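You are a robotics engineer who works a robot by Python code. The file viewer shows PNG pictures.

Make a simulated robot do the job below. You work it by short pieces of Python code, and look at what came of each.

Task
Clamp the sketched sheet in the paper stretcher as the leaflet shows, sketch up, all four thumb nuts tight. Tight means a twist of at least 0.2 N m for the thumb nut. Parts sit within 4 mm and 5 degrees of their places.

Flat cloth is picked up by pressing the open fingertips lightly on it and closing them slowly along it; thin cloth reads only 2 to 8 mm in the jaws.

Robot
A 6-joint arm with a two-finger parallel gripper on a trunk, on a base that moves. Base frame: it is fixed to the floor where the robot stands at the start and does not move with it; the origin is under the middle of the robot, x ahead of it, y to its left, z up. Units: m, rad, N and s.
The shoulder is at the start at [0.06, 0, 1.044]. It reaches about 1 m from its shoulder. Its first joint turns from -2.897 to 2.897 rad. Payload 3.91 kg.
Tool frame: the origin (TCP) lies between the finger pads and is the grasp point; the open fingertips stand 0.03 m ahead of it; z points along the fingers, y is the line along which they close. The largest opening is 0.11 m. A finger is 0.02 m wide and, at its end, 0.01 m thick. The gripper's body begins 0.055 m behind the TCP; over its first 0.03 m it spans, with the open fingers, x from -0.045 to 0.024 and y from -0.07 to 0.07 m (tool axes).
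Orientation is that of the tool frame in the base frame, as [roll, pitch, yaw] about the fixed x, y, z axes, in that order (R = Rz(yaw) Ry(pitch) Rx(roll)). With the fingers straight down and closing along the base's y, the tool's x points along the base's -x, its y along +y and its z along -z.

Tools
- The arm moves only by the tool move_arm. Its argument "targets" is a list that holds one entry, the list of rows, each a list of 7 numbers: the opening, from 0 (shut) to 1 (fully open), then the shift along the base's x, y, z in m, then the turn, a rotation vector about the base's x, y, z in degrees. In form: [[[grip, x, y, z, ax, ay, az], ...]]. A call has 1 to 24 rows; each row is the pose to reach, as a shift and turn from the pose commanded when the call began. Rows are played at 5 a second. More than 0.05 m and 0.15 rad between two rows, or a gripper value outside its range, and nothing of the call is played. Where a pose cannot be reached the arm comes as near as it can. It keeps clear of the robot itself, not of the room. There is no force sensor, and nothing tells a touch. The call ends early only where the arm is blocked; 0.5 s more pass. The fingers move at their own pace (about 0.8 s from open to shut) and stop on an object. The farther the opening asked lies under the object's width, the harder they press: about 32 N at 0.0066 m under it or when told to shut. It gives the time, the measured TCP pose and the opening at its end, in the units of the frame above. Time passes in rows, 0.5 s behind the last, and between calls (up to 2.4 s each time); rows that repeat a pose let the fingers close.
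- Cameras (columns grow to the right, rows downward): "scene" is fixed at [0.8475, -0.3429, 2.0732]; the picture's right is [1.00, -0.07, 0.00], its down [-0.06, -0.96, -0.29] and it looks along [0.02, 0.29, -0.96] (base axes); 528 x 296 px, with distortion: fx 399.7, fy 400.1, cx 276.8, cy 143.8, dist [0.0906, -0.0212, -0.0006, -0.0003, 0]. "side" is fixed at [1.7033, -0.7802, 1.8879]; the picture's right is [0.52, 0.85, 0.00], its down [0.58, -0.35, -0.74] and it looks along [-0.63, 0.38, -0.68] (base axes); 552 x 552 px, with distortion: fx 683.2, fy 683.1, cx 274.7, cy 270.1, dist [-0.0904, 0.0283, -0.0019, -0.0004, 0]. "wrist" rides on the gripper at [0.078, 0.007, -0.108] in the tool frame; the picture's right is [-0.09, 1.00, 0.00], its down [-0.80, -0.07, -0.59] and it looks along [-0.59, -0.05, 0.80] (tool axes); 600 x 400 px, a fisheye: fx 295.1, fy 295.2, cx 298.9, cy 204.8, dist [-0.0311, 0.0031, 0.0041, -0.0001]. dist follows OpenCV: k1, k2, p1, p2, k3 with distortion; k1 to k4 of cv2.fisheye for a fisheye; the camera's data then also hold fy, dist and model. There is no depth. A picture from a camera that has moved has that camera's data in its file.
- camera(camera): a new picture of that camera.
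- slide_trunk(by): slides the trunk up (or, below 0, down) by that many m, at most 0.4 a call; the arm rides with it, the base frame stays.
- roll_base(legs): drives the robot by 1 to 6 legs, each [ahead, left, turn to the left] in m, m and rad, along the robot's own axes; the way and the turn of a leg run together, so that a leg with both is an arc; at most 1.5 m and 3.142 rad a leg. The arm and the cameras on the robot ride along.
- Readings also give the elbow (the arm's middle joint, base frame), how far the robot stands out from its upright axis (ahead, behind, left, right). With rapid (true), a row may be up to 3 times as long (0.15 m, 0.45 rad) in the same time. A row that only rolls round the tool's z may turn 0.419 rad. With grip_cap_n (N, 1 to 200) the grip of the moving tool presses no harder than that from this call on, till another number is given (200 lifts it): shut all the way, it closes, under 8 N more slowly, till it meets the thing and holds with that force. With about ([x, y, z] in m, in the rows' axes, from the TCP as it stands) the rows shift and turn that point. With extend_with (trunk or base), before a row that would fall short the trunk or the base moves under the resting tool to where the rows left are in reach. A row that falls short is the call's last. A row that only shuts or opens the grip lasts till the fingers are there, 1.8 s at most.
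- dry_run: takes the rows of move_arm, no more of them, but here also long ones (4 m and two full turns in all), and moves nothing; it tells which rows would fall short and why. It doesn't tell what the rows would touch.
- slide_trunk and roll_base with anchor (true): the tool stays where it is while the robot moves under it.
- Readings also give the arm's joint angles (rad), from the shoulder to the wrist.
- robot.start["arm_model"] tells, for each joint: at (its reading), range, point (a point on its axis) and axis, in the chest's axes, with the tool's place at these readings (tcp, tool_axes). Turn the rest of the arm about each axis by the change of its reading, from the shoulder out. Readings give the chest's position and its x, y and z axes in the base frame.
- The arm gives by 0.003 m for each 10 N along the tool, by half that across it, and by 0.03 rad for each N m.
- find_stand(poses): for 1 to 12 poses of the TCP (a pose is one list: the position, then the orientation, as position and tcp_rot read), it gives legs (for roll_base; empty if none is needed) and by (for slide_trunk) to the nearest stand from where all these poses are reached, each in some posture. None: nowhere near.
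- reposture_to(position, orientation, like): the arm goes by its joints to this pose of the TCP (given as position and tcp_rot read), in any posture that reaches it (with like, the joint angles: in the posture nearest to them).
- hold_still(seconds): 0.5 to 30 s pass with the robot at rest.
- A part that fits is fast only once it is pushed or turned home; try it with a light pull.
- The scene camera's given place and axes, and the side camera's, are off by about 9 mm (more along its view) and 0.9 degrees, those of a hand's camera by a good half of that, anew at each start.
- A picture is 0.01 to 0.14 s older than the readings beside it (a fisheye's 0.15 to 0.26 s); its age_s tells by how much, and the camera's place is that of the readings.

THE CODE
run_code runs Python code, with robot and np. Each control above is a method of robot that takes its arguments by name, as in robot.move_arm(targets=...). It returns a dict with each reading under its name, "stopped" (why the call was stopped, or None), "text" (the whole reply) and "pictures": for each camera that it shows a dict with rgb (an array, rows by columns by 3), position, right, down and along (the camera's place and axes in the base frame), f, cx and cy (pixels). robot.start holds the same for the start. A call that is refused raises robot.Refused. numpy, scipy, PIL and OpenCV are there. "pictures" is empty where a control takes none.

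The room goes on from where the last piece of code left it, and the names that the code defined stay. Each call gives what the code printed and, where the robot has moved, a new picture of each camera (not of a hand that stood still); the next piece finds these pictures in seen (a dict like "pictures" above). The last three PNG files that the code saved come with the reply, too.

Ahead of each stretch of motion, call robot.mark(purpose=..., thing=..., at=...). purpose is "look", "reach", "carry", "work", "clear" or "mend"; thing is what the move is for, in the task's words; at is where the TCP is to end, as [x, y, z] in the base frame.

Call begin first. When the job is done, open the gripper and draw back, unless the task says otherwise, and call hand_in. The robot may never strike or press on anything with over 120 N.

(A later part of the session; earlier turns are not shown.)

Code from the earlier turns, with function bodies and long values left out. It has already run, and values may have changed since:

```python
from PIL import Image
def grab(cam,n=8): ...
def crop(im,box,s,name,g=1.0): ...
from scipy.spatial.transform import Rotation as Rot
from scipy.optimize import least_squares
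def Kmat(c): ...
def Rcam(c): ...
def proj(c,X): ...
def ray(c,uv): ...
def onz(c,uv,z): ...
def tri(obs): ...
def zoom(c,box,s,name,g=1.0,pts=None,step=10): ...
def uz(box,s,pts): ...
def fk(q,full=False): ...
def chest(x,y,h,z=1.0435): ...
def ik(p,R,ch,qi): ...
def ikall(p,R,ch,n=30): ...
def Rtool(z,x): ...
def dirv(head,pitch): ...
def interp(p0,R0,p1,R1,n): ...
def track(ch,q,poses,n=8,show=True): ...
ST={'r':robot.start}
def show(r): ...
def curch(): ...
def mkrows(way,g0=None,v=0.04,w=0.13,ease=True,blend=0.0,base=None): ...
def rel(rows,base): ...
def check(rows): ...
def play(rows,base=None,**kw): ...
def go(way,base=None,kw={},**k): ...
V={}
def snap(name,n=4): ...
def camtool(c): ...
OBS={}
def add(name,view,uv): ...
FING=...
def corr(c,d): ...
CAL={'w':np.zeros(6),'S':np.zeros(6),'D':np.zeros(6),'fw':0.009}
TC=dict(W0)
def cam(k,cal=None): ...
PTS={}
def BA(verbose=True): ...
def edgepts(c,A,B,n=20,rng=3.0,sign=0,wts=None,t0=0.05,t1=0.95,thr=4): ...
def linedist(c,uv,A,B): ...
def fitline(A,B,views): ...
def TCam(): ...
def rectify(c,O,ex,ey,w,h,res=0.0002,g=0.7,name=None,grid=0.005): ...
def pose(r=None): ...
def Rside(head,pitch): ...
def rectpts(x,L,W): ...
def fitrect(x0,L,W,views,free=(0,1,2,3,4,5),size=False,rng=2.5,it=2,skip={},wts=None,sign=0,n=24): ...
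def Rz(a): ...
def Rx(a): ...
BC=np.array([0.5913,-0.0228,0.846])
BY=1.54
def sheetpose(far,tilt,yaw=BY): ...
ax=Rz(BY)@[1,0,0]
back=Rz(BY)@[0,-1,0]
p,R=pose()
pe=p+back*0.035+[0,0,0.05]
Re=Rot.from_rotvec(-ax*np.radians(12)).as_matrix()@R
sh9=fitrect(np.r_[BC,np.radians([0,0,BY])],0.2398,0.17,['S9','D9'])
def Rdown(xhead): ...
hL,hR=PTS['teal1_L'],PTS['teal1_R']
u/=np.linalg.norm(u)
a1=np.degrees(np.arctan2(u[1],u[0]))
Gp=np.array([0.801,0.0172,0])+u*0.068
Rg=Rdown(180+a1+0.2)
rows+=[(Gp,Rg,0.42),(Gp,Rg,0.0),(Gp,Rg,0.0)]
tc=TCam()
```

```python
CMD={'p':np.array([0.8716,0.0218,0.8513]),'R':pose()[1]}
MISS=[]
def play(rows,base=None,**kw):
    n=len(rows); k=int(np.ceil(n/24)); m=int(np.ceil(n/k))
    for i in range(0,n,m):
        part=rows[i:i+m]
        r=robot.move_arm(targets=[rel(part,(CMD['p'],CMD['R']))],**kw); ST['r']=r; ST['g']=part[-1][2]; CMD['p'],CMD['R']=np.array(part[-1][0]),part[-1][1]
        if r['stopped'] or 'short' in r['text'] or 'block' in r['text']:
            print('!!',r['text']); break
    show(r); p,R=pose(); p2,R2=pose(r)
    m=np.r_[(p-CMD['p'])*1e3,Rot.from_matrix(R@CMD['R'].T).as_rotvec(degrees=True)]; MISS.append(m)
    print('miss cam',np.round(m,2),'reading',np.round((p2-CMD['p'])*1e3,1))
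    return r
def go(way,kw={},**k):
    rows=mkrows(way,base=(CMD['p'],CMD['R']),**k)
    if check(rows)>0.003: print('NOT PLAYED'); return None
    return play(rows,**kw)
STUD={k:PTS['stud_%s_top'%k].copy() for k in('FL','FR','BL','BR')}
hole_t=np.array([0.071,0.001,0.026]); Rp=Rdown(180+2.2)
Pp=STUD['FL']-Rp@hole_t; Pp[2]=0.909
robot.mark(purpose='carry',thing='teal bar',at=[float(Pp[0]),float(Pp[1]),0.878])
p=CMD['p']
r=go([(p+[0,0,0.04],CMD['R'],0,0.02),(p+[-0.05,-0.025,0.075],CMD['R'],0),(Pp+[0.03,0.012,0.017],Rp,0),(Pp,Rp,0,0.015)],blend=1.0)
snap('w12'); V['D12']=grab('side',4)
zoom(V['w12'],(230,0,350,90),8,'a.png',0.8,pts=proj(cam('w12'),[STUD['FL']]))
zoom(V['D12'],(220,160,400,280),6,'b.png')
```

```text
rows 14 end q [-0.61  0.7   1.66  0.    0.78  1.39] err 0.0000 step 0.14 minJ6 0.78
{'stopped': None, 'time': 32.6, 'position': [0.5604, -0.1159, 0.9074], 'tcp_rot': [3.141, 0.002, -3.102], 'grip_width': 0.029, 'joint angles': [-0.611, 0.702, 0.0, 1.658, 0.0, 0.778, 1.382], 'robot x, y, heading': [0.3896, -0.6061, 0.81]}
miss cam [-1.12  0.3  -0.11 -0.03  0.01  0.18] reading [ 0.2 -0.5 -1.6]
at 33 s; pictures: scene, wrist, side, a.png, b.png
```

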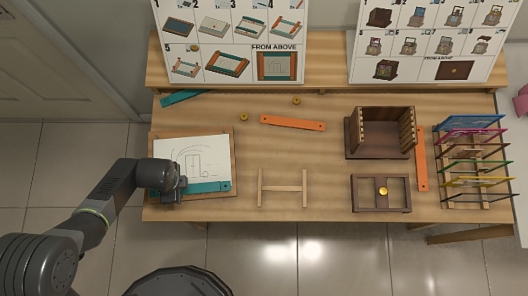

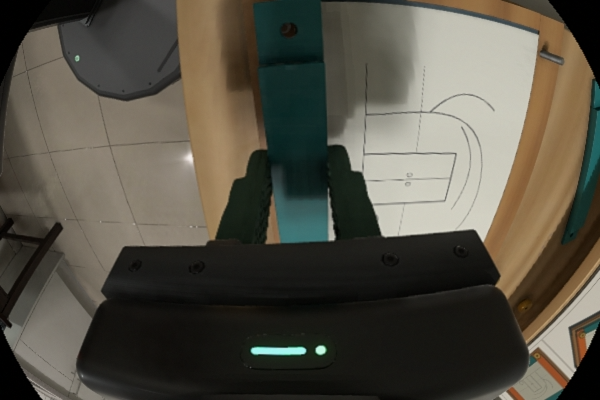

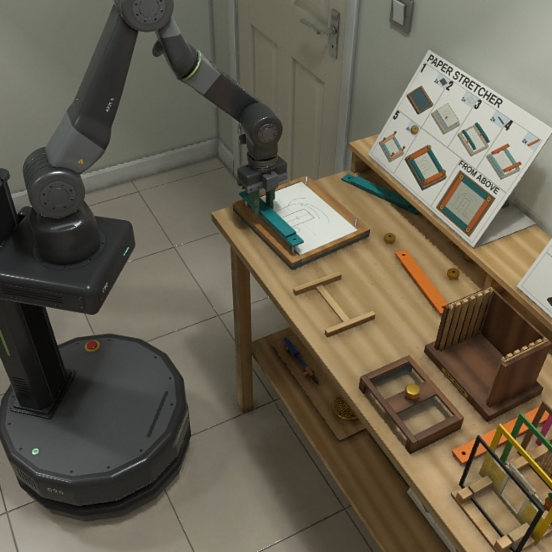

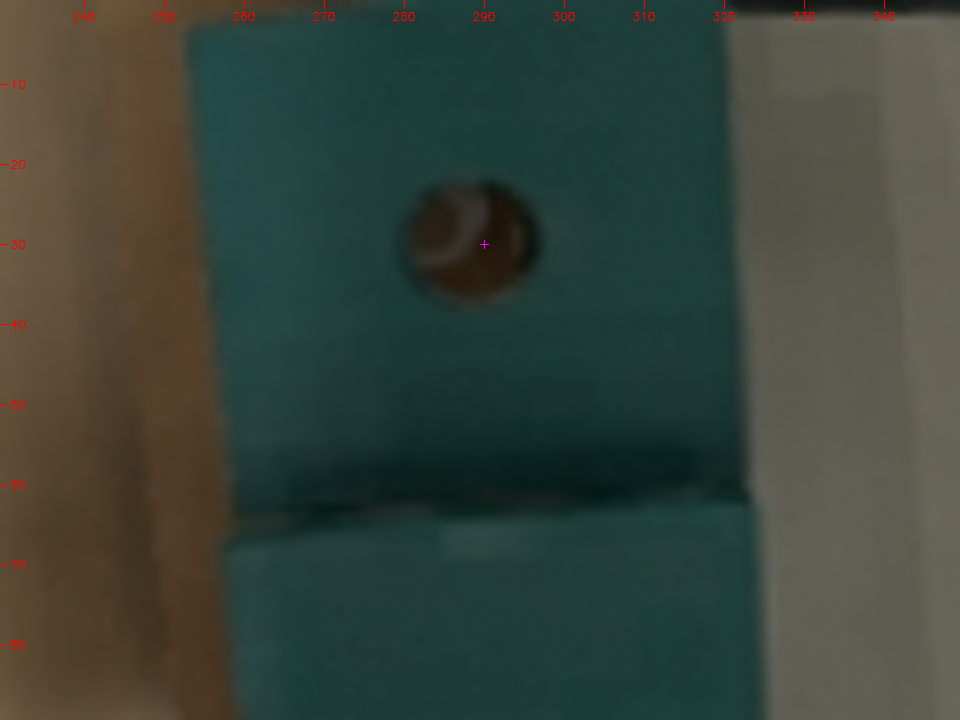

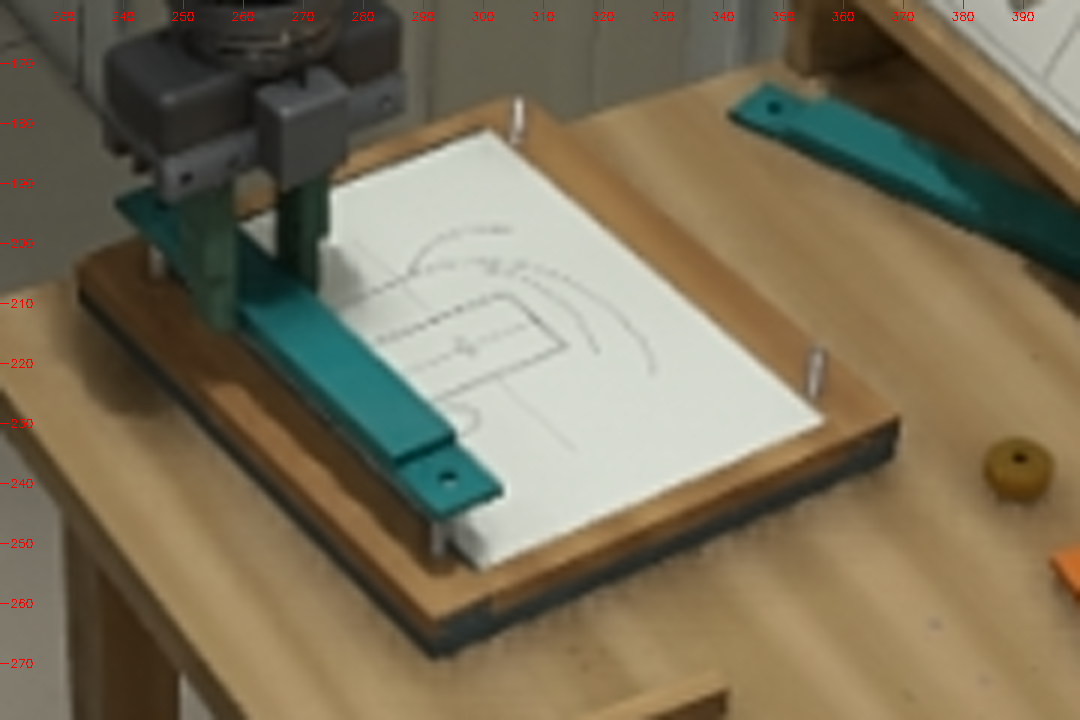

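```python
V['S12']=grab('scene',4)
c=cam('w12')
o1=rectify(c,[0,0,0.870],[1,0,0],[0,1,0],(0.478,0.50),(-0.13,-0.108),res=0.00004,g=0.45,grid=0.002)
o2=rectify(c,[0,0,0.883],[1,0,0],[0,1,0],(0.478,0.50),(-0.13,-0.108),res=0.00004,g=0.45,grid=0.002)
Image.fromarray(np.hstack([o1,o2])).save('a.png')
rectify(c,[0,0,0.846],[1,0,0],[0,1,0],(0.44,0.70),(-0.16,0.11),res=0.00025,g=0.7,grid=0.01,name='b.png')
def lineyaw(c,A,B,rng=4,n=30,**k):
    A=np.array(A,float);B=np.array(B,float)
    u=edgepts(c,A,B,n=n,rng=rng,**k); X=onz(c,u,A[2]); d=(B-A)/np.linalg.norm(B-A); nn=np.array([-d[1],d[0],0])
    s=(X-A)@d; t=(X-A)@nn
    f=least_squares(lambda x:(x[0]+x[1]*s-t)*1e3,[np.median(t),0],loss='cauchy',f_scale=0.2).x
    return dict(yaw=round(float(np.degrees(np.arctan2(d[1],d[0])+f[1])),2),offA=round(f[0]*1e3,2),offB=round((f[0]+f[1]*np.linalg.norm(B-A))*1e3,2),n=len(u),sd=round(float(np.median(np.abs(f[0]+f[1]*s-t))*1e3),2))
def B2W(x,y,z): 
    q=BC+Rz(BY)@[x,y,0]; q[2]=z; return q
print('board front',lineyaw(c,B2W(-0.11,-0.114,0.846),B2W(-0.045,-0.114,0.846),rng=6))
print('sheet far',lineyaw(c,B2W(-0.115,0.087,0.846),B2W(0.07,0.087,0.846)))
print('sheet left',lineyaw(c,B2W(-0.119,-0.06,0.846),B2W(-0.119,0.085,0.846),wts=(1,1,1)))
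p,R=pose()
for sy in(-1,1):
    print('bar',lineyaw(c,p+R@[0.052,sy*0.015,0.02],p+R@[-0.045,sy*0.015,0.02],rng=5))
print('right hole',tri([(cam('D12'),uz((220,160),6,(449,476))),(cam('S12'),np.array([225.7,185.6]))]),STUD['FR'])
zoom(V['S12'],(140,120,250,210),9,'c.png',pts=proj(cam('S12'),[STUD['FR']+[0,0,0.013]]))
```

```text
board front {'yaw': -1.25, 'offA': np.float64(2.55), 'offB': np.float64(-0.62), 'n': 26, 'sd': 0.28}
sheet far {'yaw': 1.73, 'offA': np.float64(-5.82), 'offB': np.float64(-5.21), 'n': 4, 'sd': 0.05}
sheet left {'yaw': 91.67, 'offA': np.float64(0.77), 'offB': np.float64(1.11), 'n': 30, 'sd': 0.01}
bar {'yaw': 1.56, 'offA': np.float64(0.81), 'offB': np.float64(-0.59), 'n': 24, 'sd': 0.13}
bar {'yaw': 2.6, 'offA': np.float64(-0.13), 'offB': np.float64(0.23), 'n': 29, 'sd': 0.22}
right hole (array([ 0.70211318, -0.11057947,  0.88766804]), [array([ 0.1, -0. ]), array([-0. ,  0.1])]) [ 0.69918492 -0.11189035  0.86984976]
at 33 s; pictures: a.png, b.png, c.png
```

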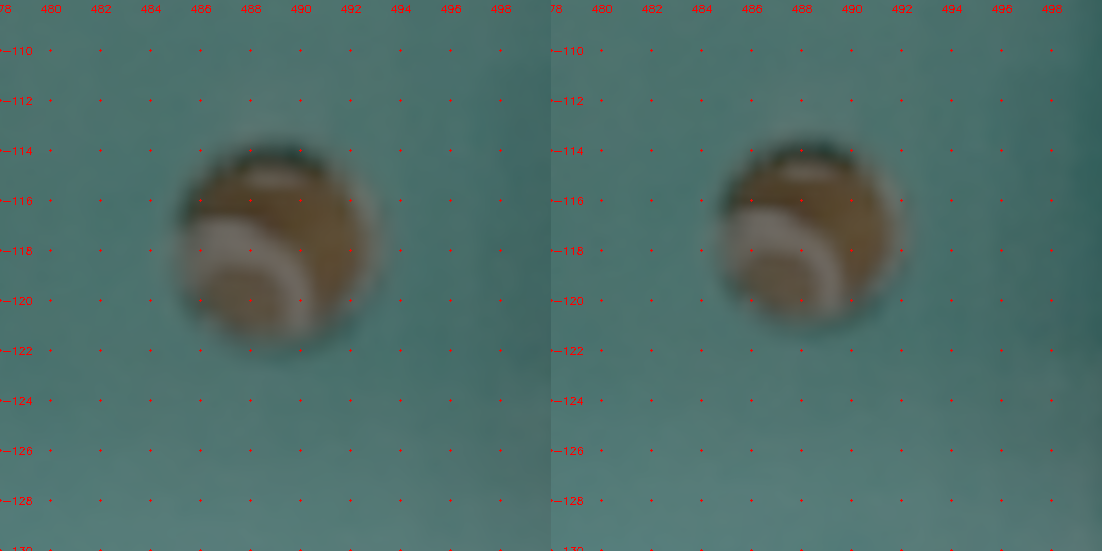

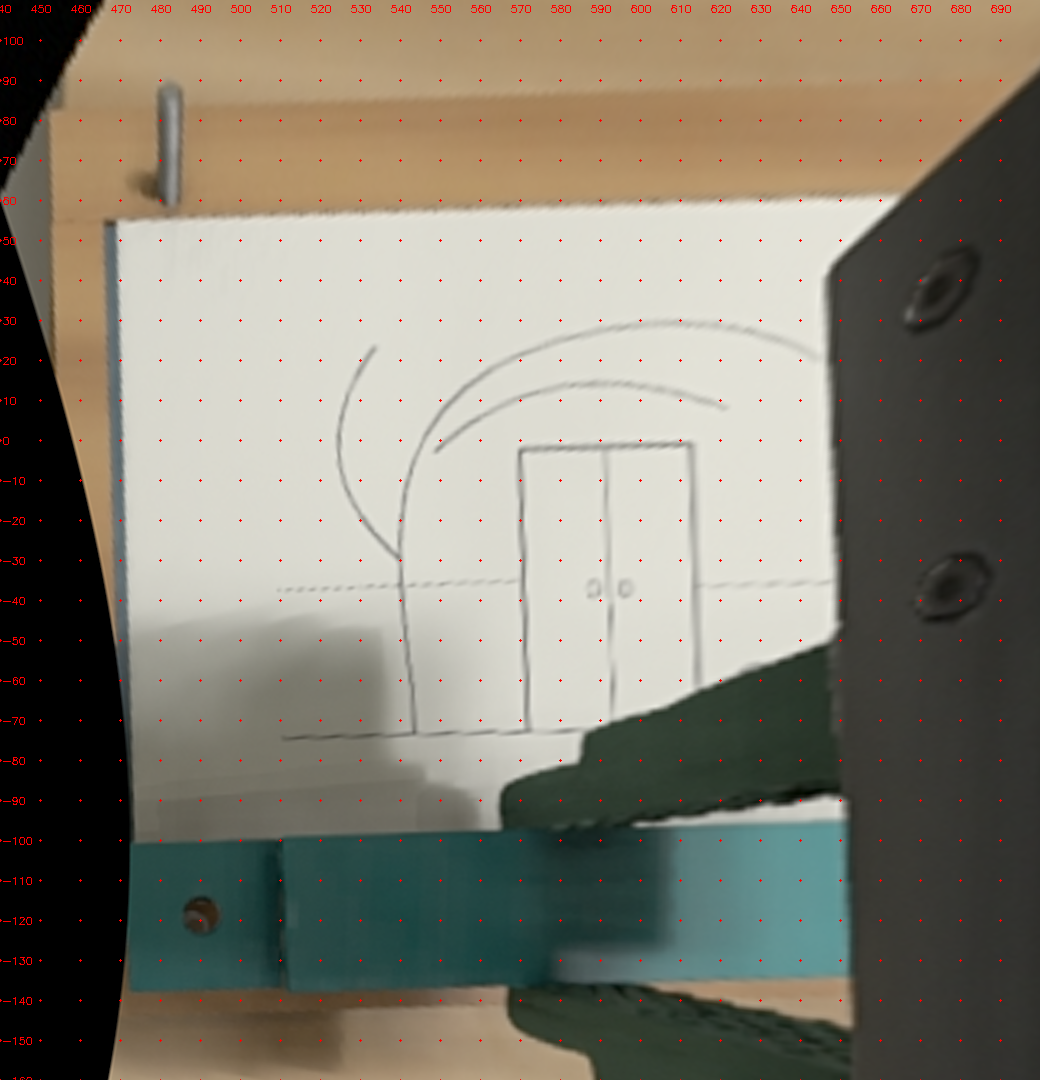

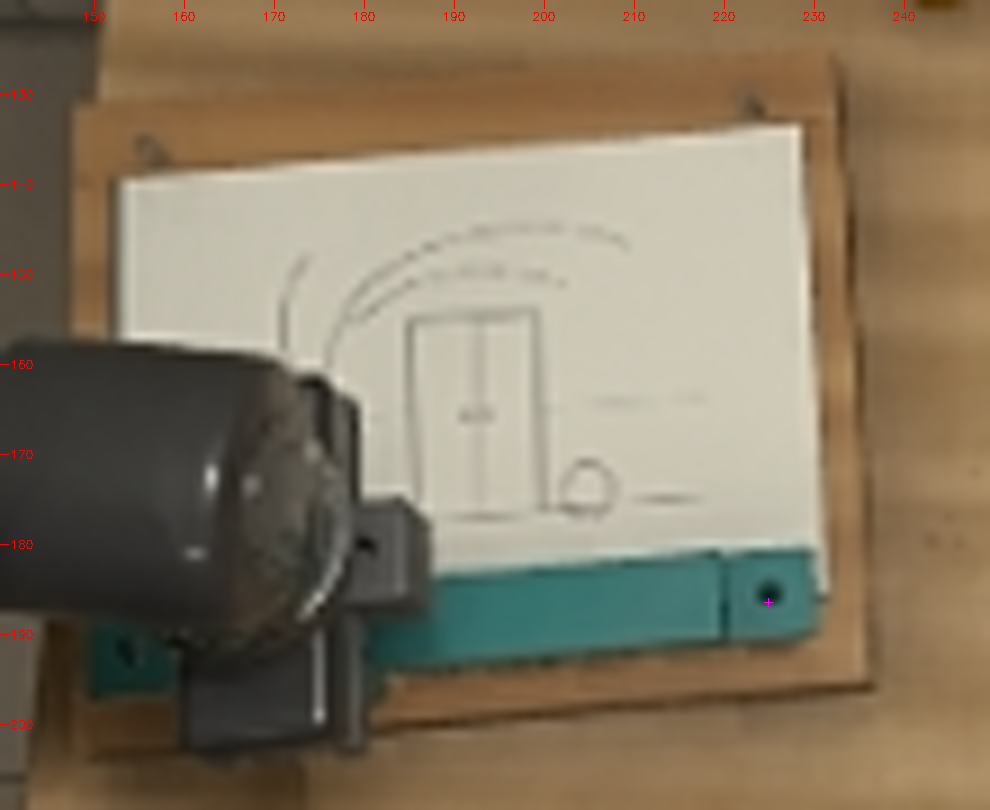

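```python
def blob(c,uv,r,dark=True,ch=None):
    im=c.get('frgb',c['rgb']).astype(np.float32); g=im.sum(2) if ch is None else im@np.array(ch,np.float32)
    uv=np.array(uv,float)
    for i in range(5):
        yy,xx=np.mgrid[int(uv[1]-r-2):int(uv[1]+r+3),int(uv[0]-r-2):int(uv[0]+r+3)]
        ok=(yy>=0)&(xx>=0)&(yy<g.shape[0])&(xx<g.shape[1]); yy,xx=yy[ok],xx[ok]
        d=np.hypot(xx-uv[0],yy-uv[1]); P=g[yy,xx]; bg=np.median(P[(d>r)&(d<r+1.5)])
        w=(bg-P if dark else P-bg)*(d<=r); w=np.clip(w,0,0.6*w.max()); w=np.clip(w-0.25*w.max(),0,None)
        uv=np.array([(w*xx).sum(),(w*yy).sum()])/w.sum()
    return uv
c=cam('w12')
def rp(c,x,y,z=0.846): return proj(c,[x*1e-3,y*1e-3,z])[0]
for k,q in {'doorTL':(569.8,-2.2),'doorTR':(613.2,-0.8),'doorBL':(572,-73),'tree':(539.8,-29.7),'treeB':(543.6,-73.5),'s_BL':(468.8,55.3)}.items(): add(k,'w12',rp(c,*q))
b=((180,0),4)
for k,p in {'doorTL':(610,288),'doorTR':(616,452),'doorBL':(413,357),'doorBR':(431,553),'tree':(537,177),'treeB':(398,217),'teal2_L':(843,34),'teal2_R':(885,464),'stud_BR_top':(798,641),'teal1_L':(590,938)}.items(): add(k,'w9',uz(*b,p))
b=((200,0),4)
for k,p in {'stud_BR_top':(696,711),'teal2_L':(675,26)}.items(): add(k,'w8',uz(*b,p))
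b=((220,160),6)
for k,p in {'doorTL':(505,294),'doorTR':(567,347),'doorBL':(363,346),'doorBR':(424,403),'tree':(410,274),'treeB':(330,312),'s_BL':(488,129)}.items(): add(k,'D0',uz(*b,p))
b=((140,120),9)
for k,p in {'doorTL':(408,319),'doorTR':(538,310),'doorBR':(544,509),'s_BL':(122,179)}.items(): add(k,'S0',uz(*b,p))
add('teal1_L','w10',blob(V['w10'],(292.6,34.3),8,False,(1,-1,0))); add('or1_L','w10',blob(V['w10'],(422,73.3),7)); add('or1_L','w11',blob(V['w11'],(477.5,97.5),9))
add('nutB','w10',blob(V['w10'],(459,190.5),4)); add('nutB','w11',blob(V['w11'],(501,247),4))
add('stud_FL_top','w12',rp(c,487.2,-119.9,0.87)); add('stud_BL_top','w12',rp(c,482.3,87.3))
old={k:np.array(v).copy() for k,v in CAL.items()}
import inspect
src_sig=[0.0008,0.0015]
def BA(verbose=True,sp=0.0008,sr=0.0015):
    names=[k for k in OBS if len(OBS[k])>=2]
    wv=sorted({v for k in names for v in OBS[k] if v[0]=='w'})
    X0=[tri([(cam(v),u) for v,u in OBS[k].items()])[0] for k in names]
    def unpack(x):
        cal={'w':x[:6],'S':x[6:12],'D':x[12:18],'fw':x[18]}
        for i,v in enumerate(wv): cal[v]=x[19+6*i:25+6*i]
        return cal,x[19+6*len(wv):].reshape(-1,3)
    byv={}
    for i,k in enumerate(names):
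        for v,u in OBS[k].items(): byv.setdefault(v,[]).append((i,u))
    def f(x):
        cal,X=unpack(x); res=[]
        for v,l in byv.items():
            res.append(((proj(cam(v,cal),X[[i for i,u in l]])-np.array([u for i,u in l]))/0.35).ravel())
        tc=corr(TC,cal['w'])
        res.append(((proj(tc,[[sx*cal['fw'],sy*g/2,0.03] for g,sy,sx,u in FING])-np.array([u for *_,u in FING]))/0.8).ravel())
        res.append(cal['w']/np.r_[[0.003]*3,[0.008]*3])
        for k in 'SD': res.append(cal[k]/np.r_[0.005,0.005,0.008,[0.01]*3])
        for v in wv: res.append(cal[v]/np.r_[[sp if v!='w0' else 0.003]*3,[sr if v!='w0' else 0.004]*3])
        return np.concatenate(res)
    x0=np.r_[CAL['w'],CAL['S'],CAL['D'],CAL['fw'],np.concatenate([CAL.get(v,np.zeros(6)) for v in wv]),np.ravel(X0)]
    s=least_squares(f,x0,loss='soft_l1',f_scale=1.5,x_scale=0.005,max_nfev=25)
    cal,X=unpack(s.x); CAL.update(cal)
    for k,x in zip(names,X):
        PTS[k]=x; e={v:np.round(proj(cam(v),x)[0]-u,1).tolist() for v,u in OBS[k].items()}
        if verbose: print(k,np.round(x,4),{v:q for v,q in e.items() if np.abs(q).max()>0.55})
    for k in cal: print(k,np.round(np.array(cal[k])*1e3,1))
    print(np.round(proj(corr(TC,cal['w']),[[sx*cal['fw'],sy*g/2,0.03] for g,sy,sx,u in FING])-np.array([u for *_,u in FING]),1).tolist())
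BA()
```

```text
sheet_BL [ 0.7569 -0.024   0.8364] {}
sheet_BR [ 0.9954 -0.0423  0.8361] {}
sheet_FR [ 0.9826 -0.2097  0.8362] {}
sheet_FL [ 0.7441 -0.1926  0.835 ] {}
nutA [0.7584 0.1275 0.8338] {}
nutB [0.935  0.1745 0.8336] {}
or1_L [0.8262 0.1142 0.8312] {}
teal1_L [0.8007 0.0163 0.8249] {}
teal1_R [1.01   0.027  0.8245] {}
teal2_L [0.498  0.195  0.8243] {}
brd_BR [0.7216 0.0924 0.843 ] {}
brd_FR [ 0.7285 -0.1351  0.8439] {'D0': [-0.2, -1.0]}
brd_FL [ 0.461 -0.143  0.844] {}
brd_BL [0.4528 0.0856 0.8442] {}
or1_R [1.0062 0.0796 0.8304] {}
blue_FR [ 0.7147 -0.1064  0.8445] {}
blue_BR [0.709  0.0657 0.8437] {}
stud_FR_top [ 0.6985 -0.1135  0.869 ] {}
stud_BR_top [0.6927 0.0712 0.8685] {'w1': [0.2, 0.9]}
blue_FL [ 0.4705 -0.1122  0.8429] {'D0': [-1.2, -0.0], 'S0': [-0.1, -0.7]}
blue_BL [0.4672 0.057  0.8454] {}
stud_FL_top [ 0.4885 -0.1185  0.8673] {}
stud_BL_top [0.4829 0.0653 0.8676] {}
teal2_R [0.6967 0.2663 0.8218] {'w1': [-0.2, -0.7], 'w0': [0.0, -0.6]}
leaf_BR [0.9556 0.1954 0.9144] {'D0': [-0.2, -0.7]}
lnBR [0.9191 0.2073 0.9327] {}
lnTR [0.9214 0.2491 1.0042] {}
lnBL [0.8253 0.2127 0.933 ] {}
lnTL [0.8275 0.2543 1.0046] {}
doorTL [5.716e-01 5.000e-04 8.454e-01] {}
doorTR [0.6153 0.002  0.8453] {}
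doorBL [ 0.5733 -0.0712  0.8469] {}
tree [ 0.5411 -0.0276  0.8463] {}
treeB [ 0.5448 -0.0716  0.8464] {'D0': [-0.7, -0.2]}
s_BL [0.4696 0.0581 0.8459] {}
doorBR [ 0.6173 -0.0695  0.8459] {}
w [-0.9  1.3 -2.  15.6 -4.2 14. ]
S [-3.4 -2.1  4.7  4.5  5.4  9.9]
D [-2.7 -5.4  1.7  0.4 -4.1  2.9]
fw 9.3
w0 [ 1.5  1.7  0.7 -1.6 -0.3  1.8]
w1 [0.2 0.5 0.1 0.7 0.2 0.2]
w10 [-0.1 -0.   0.2 -0.1  0.3 -0.1]
w11 [ 0.2 -0.3 -0.2 -0.1 -0.2  0.2]
w12 [ 1.6  1.4  0.1  0.7 -0.6 -0.2]
w2 [-0.9  0.4 -0.2  0.6  0.6 -0.1]
w3 [-0.3  0.2  0.1  0.4  0.7  0.7]
w8 [ 0.2  0.2 -0.4 -0.1 -0.4  0.3]
w9 [-0.6 -0.6 -0.9 -0.9 -0.6 -1.7]
[[0.3, 0.3], [0.4, 0.5], [-0.2, -0.2], [-0.3, -1.0], [1.8, -0.2], [-1.0, -0.1], [-0.3, 0.0], [-0.0, -0.2]]
at 33 s; pictures: none, as the robot has not moved
```

```python
def fitbar(c,O,Rb,s0,s1,hw=0.015,wts=(-1,0.3,0.7),excl=None,rng=5,free=(0,1,2)):
    """top face of a bar in frame (O,Rb: x along, z up); fits lateral offset, yaw, height"""
    data=[]
    for sy in(-1,1):
        A=O+Rb@[s0,sy*hw,0];B=O+Rb@[s1,sy*hw,0]
        u=edgepts(c,A,B,n=50,rng=rng,wts=wts,thr=2,t0=0,t1=1)
        d=ray(c,u); t=((O-c['position'])@Rb[:,2])/(d@Rb[:,2]); X=(c['position']+d*t[:,None]-O)@Rb
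        if excl: X=X[(X[:,0]<excl[0])|(X[:,0]>excl[1])]
        f=least_squares(lambda x:(x[0]+x[1]*X[:,0]-X[:,1])*1e3,[np.median(X[:,1]),0],loss='cauchy',f_scale=0.15).x
        data.append((f,len(X),np.median(np.abs(f[0]+f[1]*X[:,0]-X[:,1]))))
    for f,n,sd in data: print('  edge off %.2f yaw %.2f n %d sd %.2f'%(f[0]*1e3,np.degrees(f[1]),n,sd*1e3))
    return (data[0][0]+data[1][0])/2
c=cam('w12')
def toolof(c):
    t=TCam(); R=Rcam(c).T@Rcam(t); return c['position']-R@t['position'],R
p,R=toolof(c); print(p,Rot.from_matrix(R).as_euler('xyz',degrees=True))
Rb=R@np.diag([-1,1,-1.])
for v in ('w11','w12'):
    pp,RR=toolof(cam(v)); f=fitbar(cam(v),pp+RR@[0,0,0.0205],RR@np.diag([-1,1,-1.]),-0.052,0.05,excl=(-0.012,0.018)); print(v,f[0]*1e3,np.degrees(f[1]))
c0=corr(V['w12'],old['w'])
hu=proj(c0,[0.4883,-0.1174,0.883])[0]; su=OBS['stud_FL_top']['w12']
H=onz(c,hu,p[2]-0.026)[0]; Sx=onz(c,su,0.868)[0]; print(H,Sx,(Sx-H)*1e3)
print('studs yaw',[np.degrees(np.arctan2(*(PTS[b]-PTS[a])[1::-1])) for a,b in(('stud_FL_top','stud_FR_top'),('stud_BL_top','stud_BR_top'),('stud_FL_top','stud_BL_top'),('stud_FR_top','stud_BR_top'))])
print('sheet far',lineyaw(c,B2W(-0.115,0.0855,0.845),B2W(0.06,0.0855,0.845)))
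print('sheet left',lineyaw(c,B2W(-0.119,-0.06,0.845),B2W(-0.119,0.08,0.845),wts=(1,1,1)))
hr=tri([(cam('D12'),blob(V['D12'],uz((220,160),6,(449,476)),2.5,False)),(cam('S12'),blob(V['S12'],(225,185.6),2.2))]); print('right hole',hr,PTS['stud_FR_top'])
```

```text
[ 0.56041833 -0.11345433  0.90967778] [-1.79999551e+02  3.31295447e-02 -1.77604183e+02]
  edge off -15.04 yaw -0.62 n 36 sd 0.03
  edge off 14.60 yaw -0.79 n 36 sd 0.03
w11 -0.2228556587542266 -0.7061082867214862
  edge off -15.00 yaw -0.63 n 36 sd 0.05
  edge off 14.50 yaw -0.79 n 36 sd 0.03
w12 -0.25095368762024106 -0.7111245979525442
[ 0.48946612 -0.11579467  0.88367778] [ 0.48844543 -0.11846615  0.868     ] [ -1.02068704  -2.6714726  -15.67777807]
studs yaw [np.float64(1.3758118574298803), np.float64(1.6168746387619146), np.float64(91.73473128256028), np.float64(91.82529154215636)]
sheet far {'yaw': 1.77, 'offA': np.float64(-0.97), 'offB': np.float64(-0.27), 'n': 30, 'sd': 0.06}
sheet left {'yaw': 91.75, 'offA': np.float64(-0.17), 'offB': np.float64(0.33), 'n': 28, 'sd': 0.02}
right hole (array([ 0.69790201, -0.10957352,  0.87574899]), [array([ 0.2, -0. ]), array([-0.1,  0.1])]) [ 0.69854561 -0.1134576   0.86902842]
at 33 s; pictures: none, as the robot has not moved
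```

```python
r=go([(CMD['p']+[-0.0009,-0.0027,-0.007],Rz(-0.1)@CMD['R'],0)],v=0.004)
snap('w13'); V['D13']=grab('side',4); V['S13']=grab('scene',4)
tc=TCam(); tc['frgb']=V['w13']['frgb']
o1=rectify(tc,[0,0,0.0345],[-1,0,0],[0,1,0],(-0.082,-0.06),(-0.01,0.012),res=0.00004,g=0.45,grid=0.002)
o2=rectify(tc,[0,0,0.026],[-1,0,0],[0,1,0],(-0.082,-0.06),(-0.01,0.012),res=0.00004,g=0.45,grid=0.002)
Image.fromarray(np.hstack([o1,o2])).save('a.png')
zoom(V['D13'],(270,220,320,265),16,'b.png',pts=proj(cam('D13'),[PTS['stud_FR_top']+[0,0,z] for z in(0,0.008,-0.022)]))
zoom(V['S13'],(210,170,245,200),20,'c.png',pts=proj(cam('S13'),[PTS['stud_FR_top']+[0,0,z] for z in(0,0.008)]))
```

```text
rows 2 end q [-0.61  0.71  1.67  0.    0.76  1.38] err 0.0000 step 0.01 minJ6 0.76
{'stopped': None, 'time': 33.3, 'position': [0.5603, -0.1189, 0.9012], 'tcp_rot': [3.141, 0.002, -3.102], 'grip_width': 0.029, 'joint angles': [-0.613, 0.712, 0.0, 1.67, -0.002, 0.757, 1.384], 'robot x, y, heading': [0.3896, -0.6061, 0.81]}
miss cam [ 0.21  0.36 -0.35  0.07 -0.11  0.33] reading [ 1.  -0.8 -0.8]
at 33 s; pictures: scene, wrist, side, a.png, b.png, c.png
```

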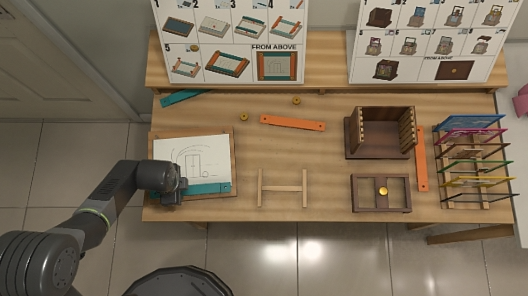

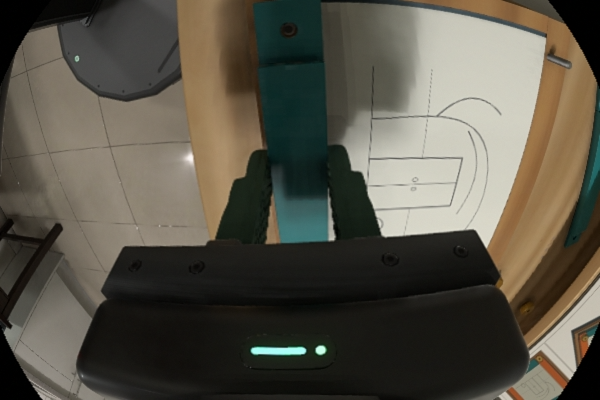

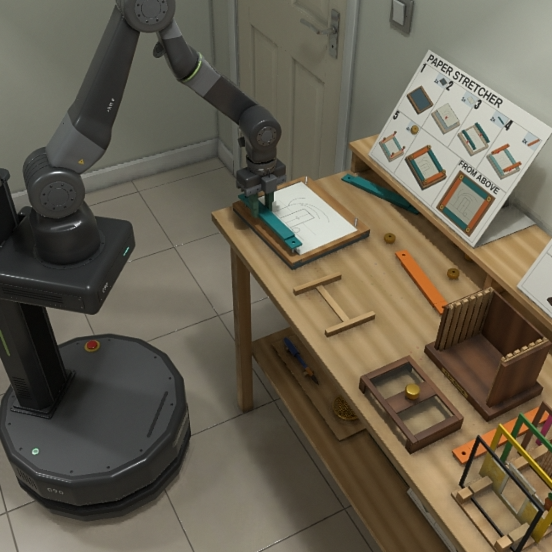

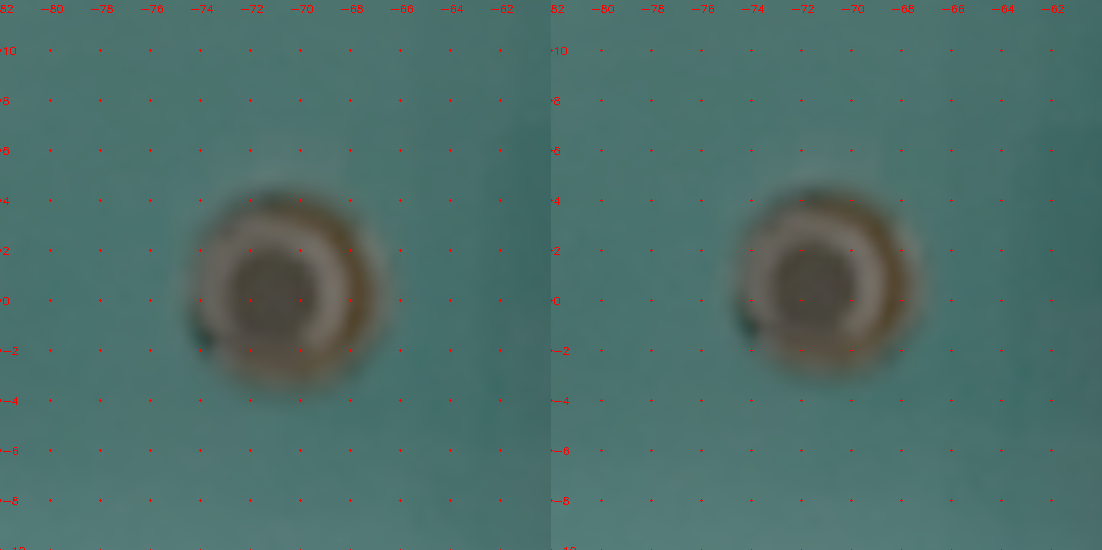

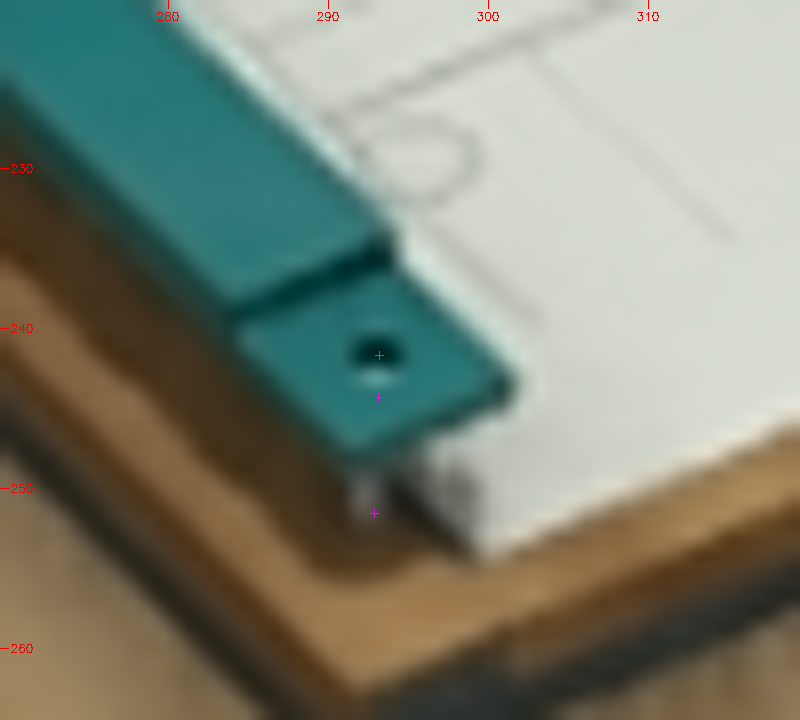

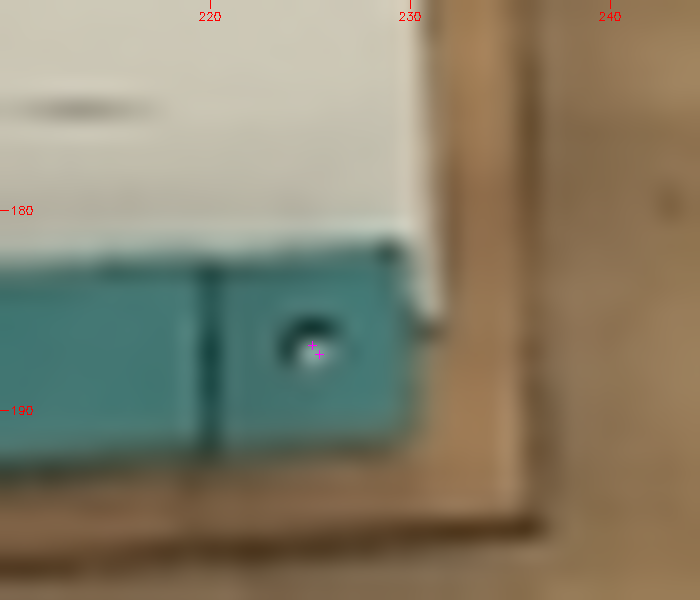

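```python
r=go([(CMD['p']+[-0.0002,0,-0.008],CMD['R'],0,0.004),(CMD['p']+[-0.0002,0,-0.0245],CMD['R'],0,0.007)])
snap('w14'); V['D14']=grab('side',4)
zoom(V['w14'],(200,0,400,250),3,'a.png',0.6)
zoom(V['D14'],(220,160,400,280),6,'b.png')
```

```text
rows 6 end q [-0.61  0.76  1.68  0.    0.7   1.38] err 0.0000 step 0.01 minJ6 0.70
{'stopped': None, 'time': 34.8, 'position': [0.56, -0.1193, 0.8765], 'tcp_rot': [3.141, 0.002, -3.102], 'grip_width': 0.029, 'joint angles': [-0.613, 0.761, 0.0, 1.677, -0.002, 0.7, 1.384], 'robot x, y, heading': [0.3896, -0.6061, 0.81]}
miss cam [-1.12  0.3   0.22  0.01 -0.09  0.38] reading [ 0.9 -1.2 -1. ]
at 35 s; pictures: scene, wrist, side, a.png, b.png
```

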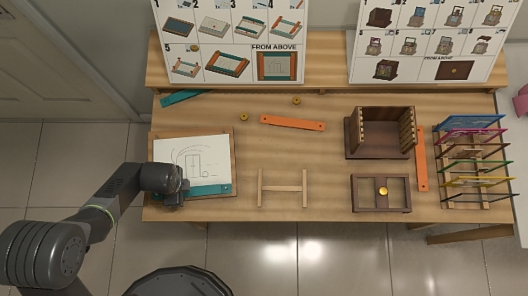

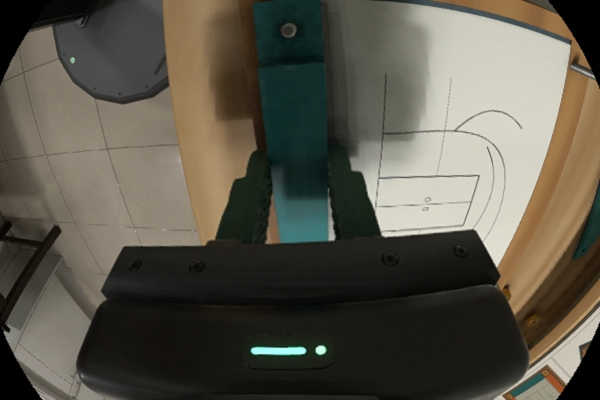

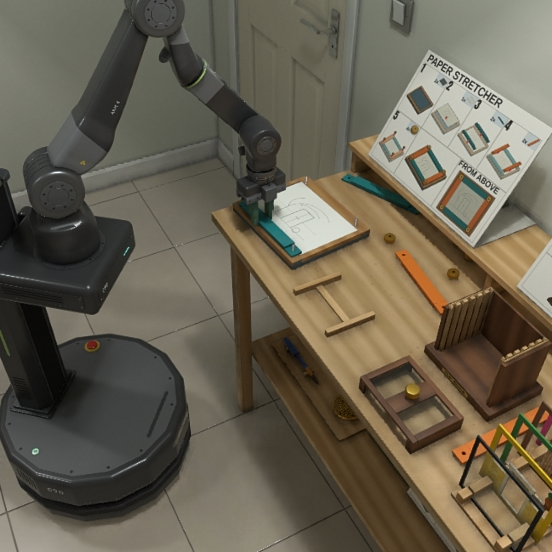

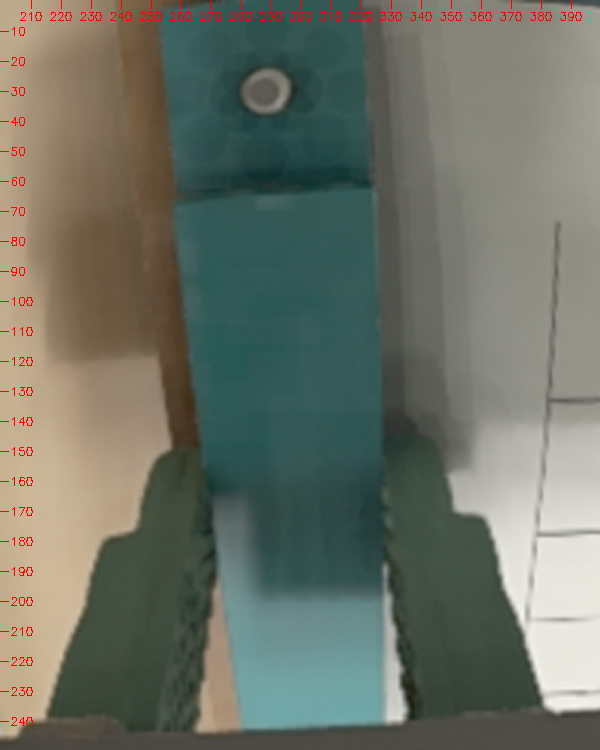

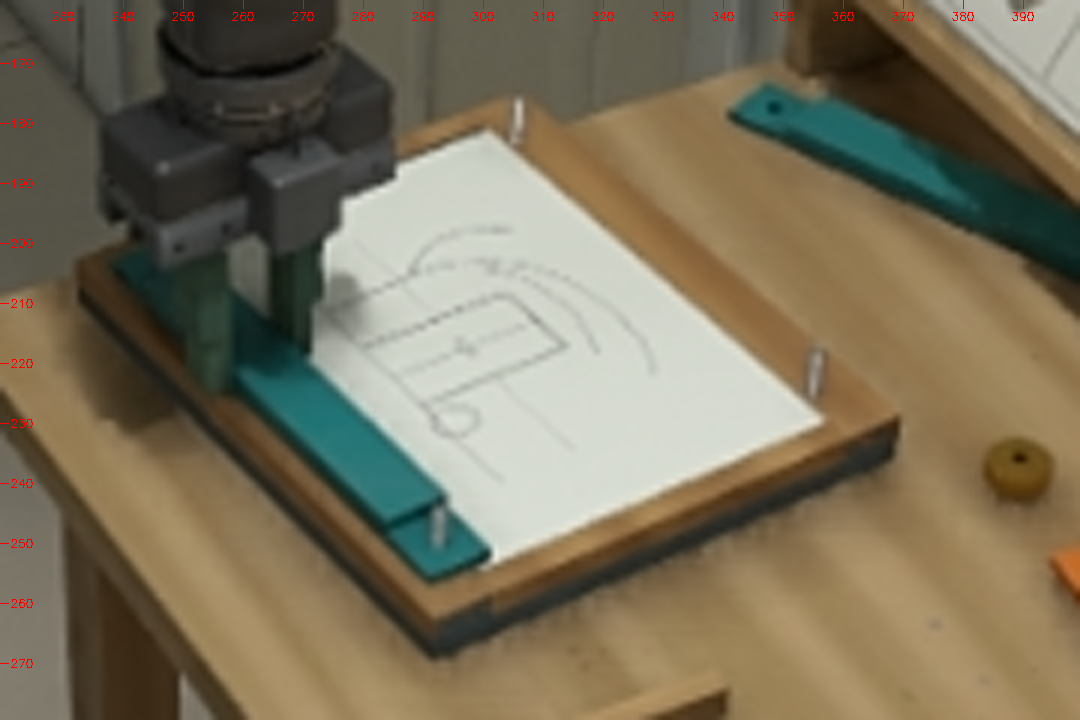

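```python
print('panel base S',onz(cam('S0'),[[154.3,94.3],[160.3,93.8]],0.819),'D',onz(cam('D0'),[[351,169.7],[354.8,171.8]],0.819),'w0',onz(cam('w0'),[[566.7,186],[564,192.5]],0.819))
print('shelf top corner',tri([(cam('S0'),np.array([144.6,84.5])),(cam('D0'),np.array([349.2,143.2]))]))
zoom(V['D0'],(335,125,385,190),14,'a.png',0.6)
zoom(V['w9'],(370,0,490,130),7,'b.png',0.55)
zoom(V['S0'],(135,70,195,115),16,'c.png',0.6)
```

```text
panel base S [[0.46176243 0.22516184 0.819     ]
 [0.48153091 0.2259811  0.819     ]] D [[0.46355387 0.22850766 0.819     ]
 [0.47722966 0.23148213 0.819     ]] w0 [[0.46373012 0.23230881 0.819     ]
 [0.48351278 0.2323903  0.819     ]]
shelf top corner (array([0.45644283, 0.22083658, 0.90342756]), [array([-0.1,  0.3]), array([ 0.4, -0.1])])
at 35 s; pictures: a.png, b.png, c.png
```

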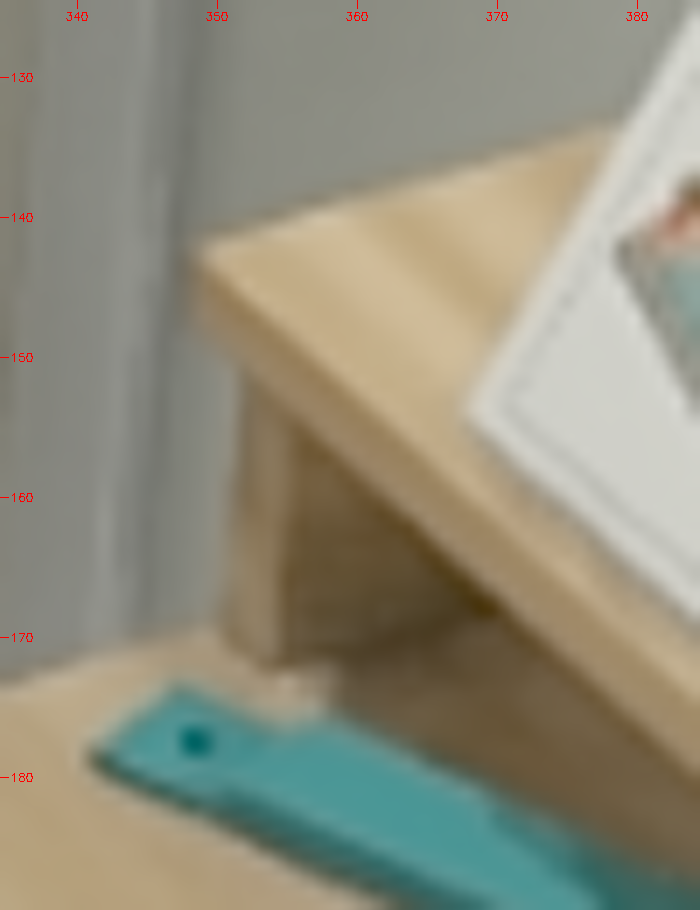

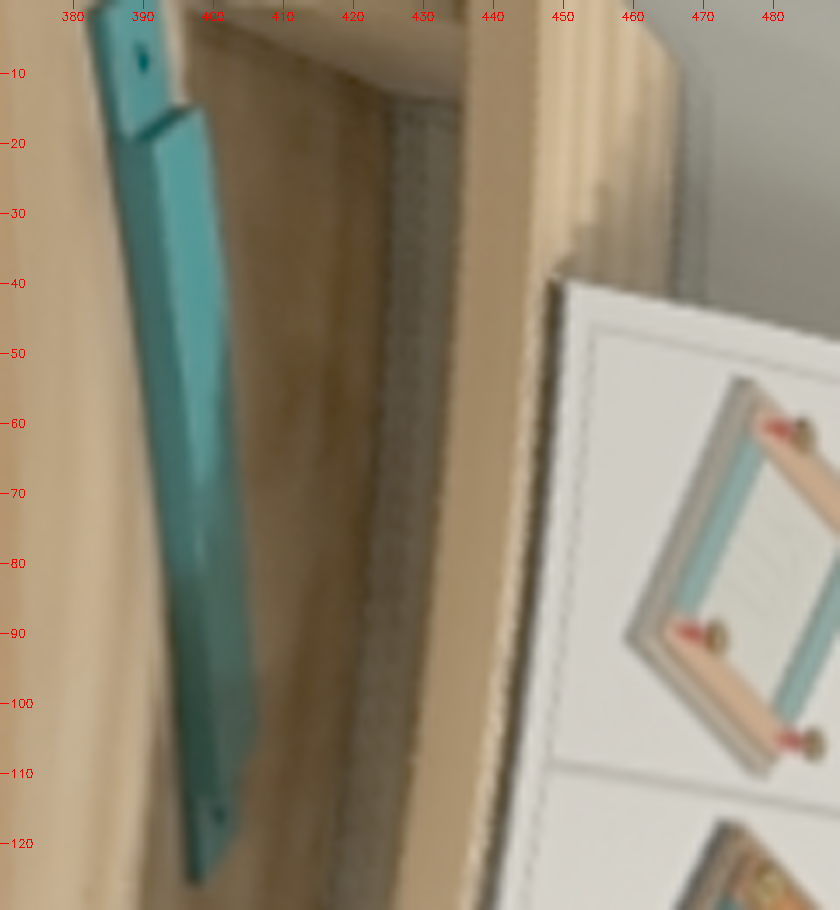

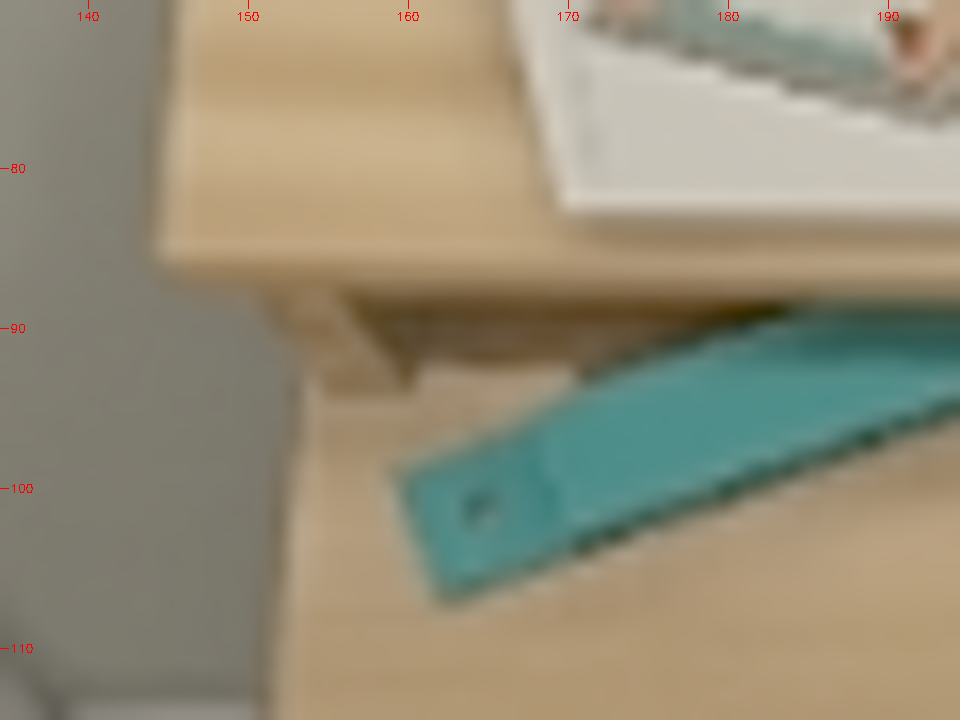

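```python
A=np.array([0.55,0.213,0.91]);B=np.array([0.95,0.187,0.91])
lo={'w9':uz((370,0),7,[(466,20),(458,300),(430,600),(390,900)]),'w7':uz((200,0),4,[(590,20),(598,400),(590,900)]),'w5':uz((230,0),4,[(380,20),(410,420),(418,700)]),'w6':uz((200,0),4,[(500,20),(513,400),(514,560)]),'S0':uz((135,70),16,[(600,301),(900,302)])}
shl=fitline(A-[0,0,0.018],B-[0,0,0.018],lo)
hi={'w9':uz((370,0),7,[(540,20),(532,300),(505,600),(464,900)]),'w7':uz((200,0),4,[(630,20),(638,400),(625,900)]),'S0':uz((135,70),16,[(300,263),(900,266)]),'D0':uz((335,125),14,[(300,340),(690,690)])}
shh=fitline(A,B,hi)
def box(c,size,yaw=0): return (np.array(c,float),np.array(size,float)/2,Rz(yaw))
def cbox(corner,size,yaw): return box(np.array(corner)+Rz(yaw)@(np.array(size)/2),size,yaw)
DY=-3.7; DZ=0.819
ENV={'desk':cbox([0.433,-0.189,DZ-0.03],[1.14,0.6,0.03],DY),'shelf':cbox([0.457,0.219,0.892],[1.14,0.2,0.019],DY),
'panelL':cbox([0.461,0.226,DZ],[0.02,0.18,0.075],DY),'panelM':cbox([1.015,0.190,DZ],[0.02,0.18,0.075],DY),
'board':box([0.5908,-0.0245,0.832],[0.27,0.23,0.026],1.65),
'rest':cbox([0.79,-0.149,DZ],[0.16,0.12,0.018],DY),
'box':cbox([1.085,-0.03,DZ],[0.205,0.145,0.02],DY),'boxtop':cbox([1.10,-0.02,DZ],[0.175,0.125,0.155],DY),
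'rack':cbox([1.352,-0.205,DZ],[0.2,0.27,0.165],DY),'lid':cbox([1.085,-0.19,DZ],[0.18,0.115,0.045],DY)}
Rl=Rz(DY)@Rx(60); ENV['leaflet']=(np.array([0.537,0.222,0.912])+Rl@[0.212,0.16,-0.003],np.array([0.212,0.16,0.004]),Rl)
for k in('FL','FR','BL','BR'): ENV['stud'+k]=box(np.r_[PTS['stud_%s_top'%k][:2],0.857],[0.006,0.006,0.024])
def surf(lo,hi,st=0.005):
    ax=[np.linspace(a,b,max(2,int((b-a)/st)+1)) for a,b in zip(lo,hi)]
    X=np.stack(np.meshgrid(*ax),-1).reshape(-1,3); m=((np.abs(X-lo)<1e-9)|(np.abs(X-hi)<1e-9)).any(1); return X[m]
def cyl(r,z0,z1): return np.array([[r*np.cos(a),r*np.sin(a),z] for a in np.linspace(0,6.28,24) for z in np.arange(z0,z1,0.01)])
def handpts(g):
    h={'fing':np.vstack([surf([-0.01,g/2,0.003],[0.01,g/2+0.01,0.03]),surf([-0.01,g/2,-0.055],[0.01,g/2+0.014,0.003])])}
    h['fing']=np.vstack([h['fing'],h['fing']*[1,-1,1]])
    h['body']=np.vstack([surf([-0.024,-0.066,-0.075],[0.024,0.066,-0.055]),surf([-0.03,-0.066,-0.118],[0.03,0.066,-0.075])])
    h['bump']=surf([-0.045,-0.018,-0.1],[-0.024,0.018,-0.055])
    h['cam']=surf([0.03,-0.02,-0.145],[0.105,0.03,-0.095])
    h['wrist']=np.vstack([cyl(0.042,-0.16,-0.118),cyl(0.07,-0.26,-0.16)])
    return h
def sdist(X,b):
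    q=np.abs((X-b[0])@b[2])-b[1]; return np.linalg.norm(np.clip(q,0,None),axis=1)+np.minimum(q.max(1),0)
def clearance(poses,thr=0.015,extra=None,skip=()):
    out={}
    for p,R,g in poses:
        h=handpts(g*0.11)
        if extra is not None: h['part']=extra
        for k,X in h.items():
            W=p+X@R.T
            for e,b in ENV.items():
                if e in skip: continue
                dd=sdist(W,b).min()
                if dd<thr: out[(k,e)]=min(out.get((k,e),9),round(float(dd)*1e3,1))
    return out
def Rup(head,pitch): return Rtool(dirv(head,pitch),[0,0,1])
h2=PTS['teal2_L']; a2=np.degrees(np.arctan2(*(PTS['teal2_R']-h2)[1::-1])); print(a2)
for da in (0,5,10):
  for pit in (27,32):
    for s in (0.03,0.04):
        R=Rup(a2+da,pit); tip=h2+dirv(a2,0)*s; tip[2]=DZ+0.0015+0.01*np.cos(np.radians(pit))
        print(da,pit,s,clearance([(tip-R[:,2]*0.03,R,0.04/0.11)]))
```

```text
[[0.55, 0.2098, 0.8899], [0.95, 0.1835, 0.8899]] {'w9': [0.37, 0.25], 'w7': [-0.6, 0.31], 'w5': [0.07, 1.09], 'w6': [-0.05, 0.14], 'S0': [-0.16, 0.09]}
[[0.55, 0.2112, 0.9059], [0.95, 0.1888, 0.9059]] {'w9': [0.02, 0.2], 'w7': [0.03, 0.39], 'S0': [0.15, 0.01], 'D0': [-0.27, 0.19]}
19.74771621113584
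0 27 0.03 {('fing', 'desk'): 1.5, ('fing', 'panelL'): -0.0, ('body', 'shelf'): 5.2, ('body', 'panelL'): 9}
0 27 0.04 {('fing', 'desk'): 1.5, ('fing', 'panelL'): 0.3, ('body', 'shelf'): 1.0, ('body', 'panelL'): 1.2, ('bump', 'desk'): 9}
0 32 0.03 {('fing', 'desk'): 1.5, ('fing', 'shelf'): 9, ('fing', 'panelL'): -0.1, ('body', 'shelf'): 0.4, ('body', 'panelL'): 5.2}
0 32 0.04 {('fing', 'desk'): 1.5, ('fing', 'shelf'): 9, ('fing', 'panelL'): -0.2, ('body', 'shelf'): -3.3, ('body', 'panelL'): -0.4}
5 27 0.03 {('fing', 'desk'): 1.5, ('fing', 'panelL'): 2.8, ('body', 'shelf'): 8.3, ('body', 'panelL'): 9, ('body', 'board'): 9, ('bump', 'desk'): 9}
5 27 0.04 {('fing', 'desk'): 1.5, ('fing', 'panelL'): 3.6, ('body', 'shelf'): 2.6, ('body', 'panelL'): 4.6, ('bump', 'desk'): 8.9}
5 32 0.03 {('fing', 'desk'): 1.5, ('fing', 'panelL'): 2.8, ('body', 'shelf'): 2.5, ('body', 'panelL'): 8.9}
5 32 0.04 {('fing', 'desk'): 1.5, ('fing', 'shelf'): 9, ('fing', 'panelL'): 3.7, ('body', 'shelf'): -2.4, ('body', 'panelL'): 0.9}
10 27 0.03 {('fing', 'desk'): 1.5, ('fing', 'panelL'): 5.5, ('body', 'shelf'): 9, ('body', 'board'): 9, ('bump', 'desk'): 9}
10 27 0.04 {('fing', 'desk'): 1.5, ('fing', 'panelL'): 7.3, ('body', 'shelf'): 3.9, ('body', 'panelL'): 8.9, ('body', 'board'): 9, ('bump', 'desk'): 8.9}
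10 32 0.03 {('fing', 'desk'): 1.5, ('fing', 'panelL'): 5.5, ('body', 'shelf'): 6.2, ('body', 'panelL'): 9}
10 32 0.04 {('fing', 'desk'): 1.5, ('fing', 'panelL'): 7.2, ('body', 'shelf'): -1.6, ('body', 'panelL'): 3.6}
at 35 s; pictures: none, as the robot has not moved
```

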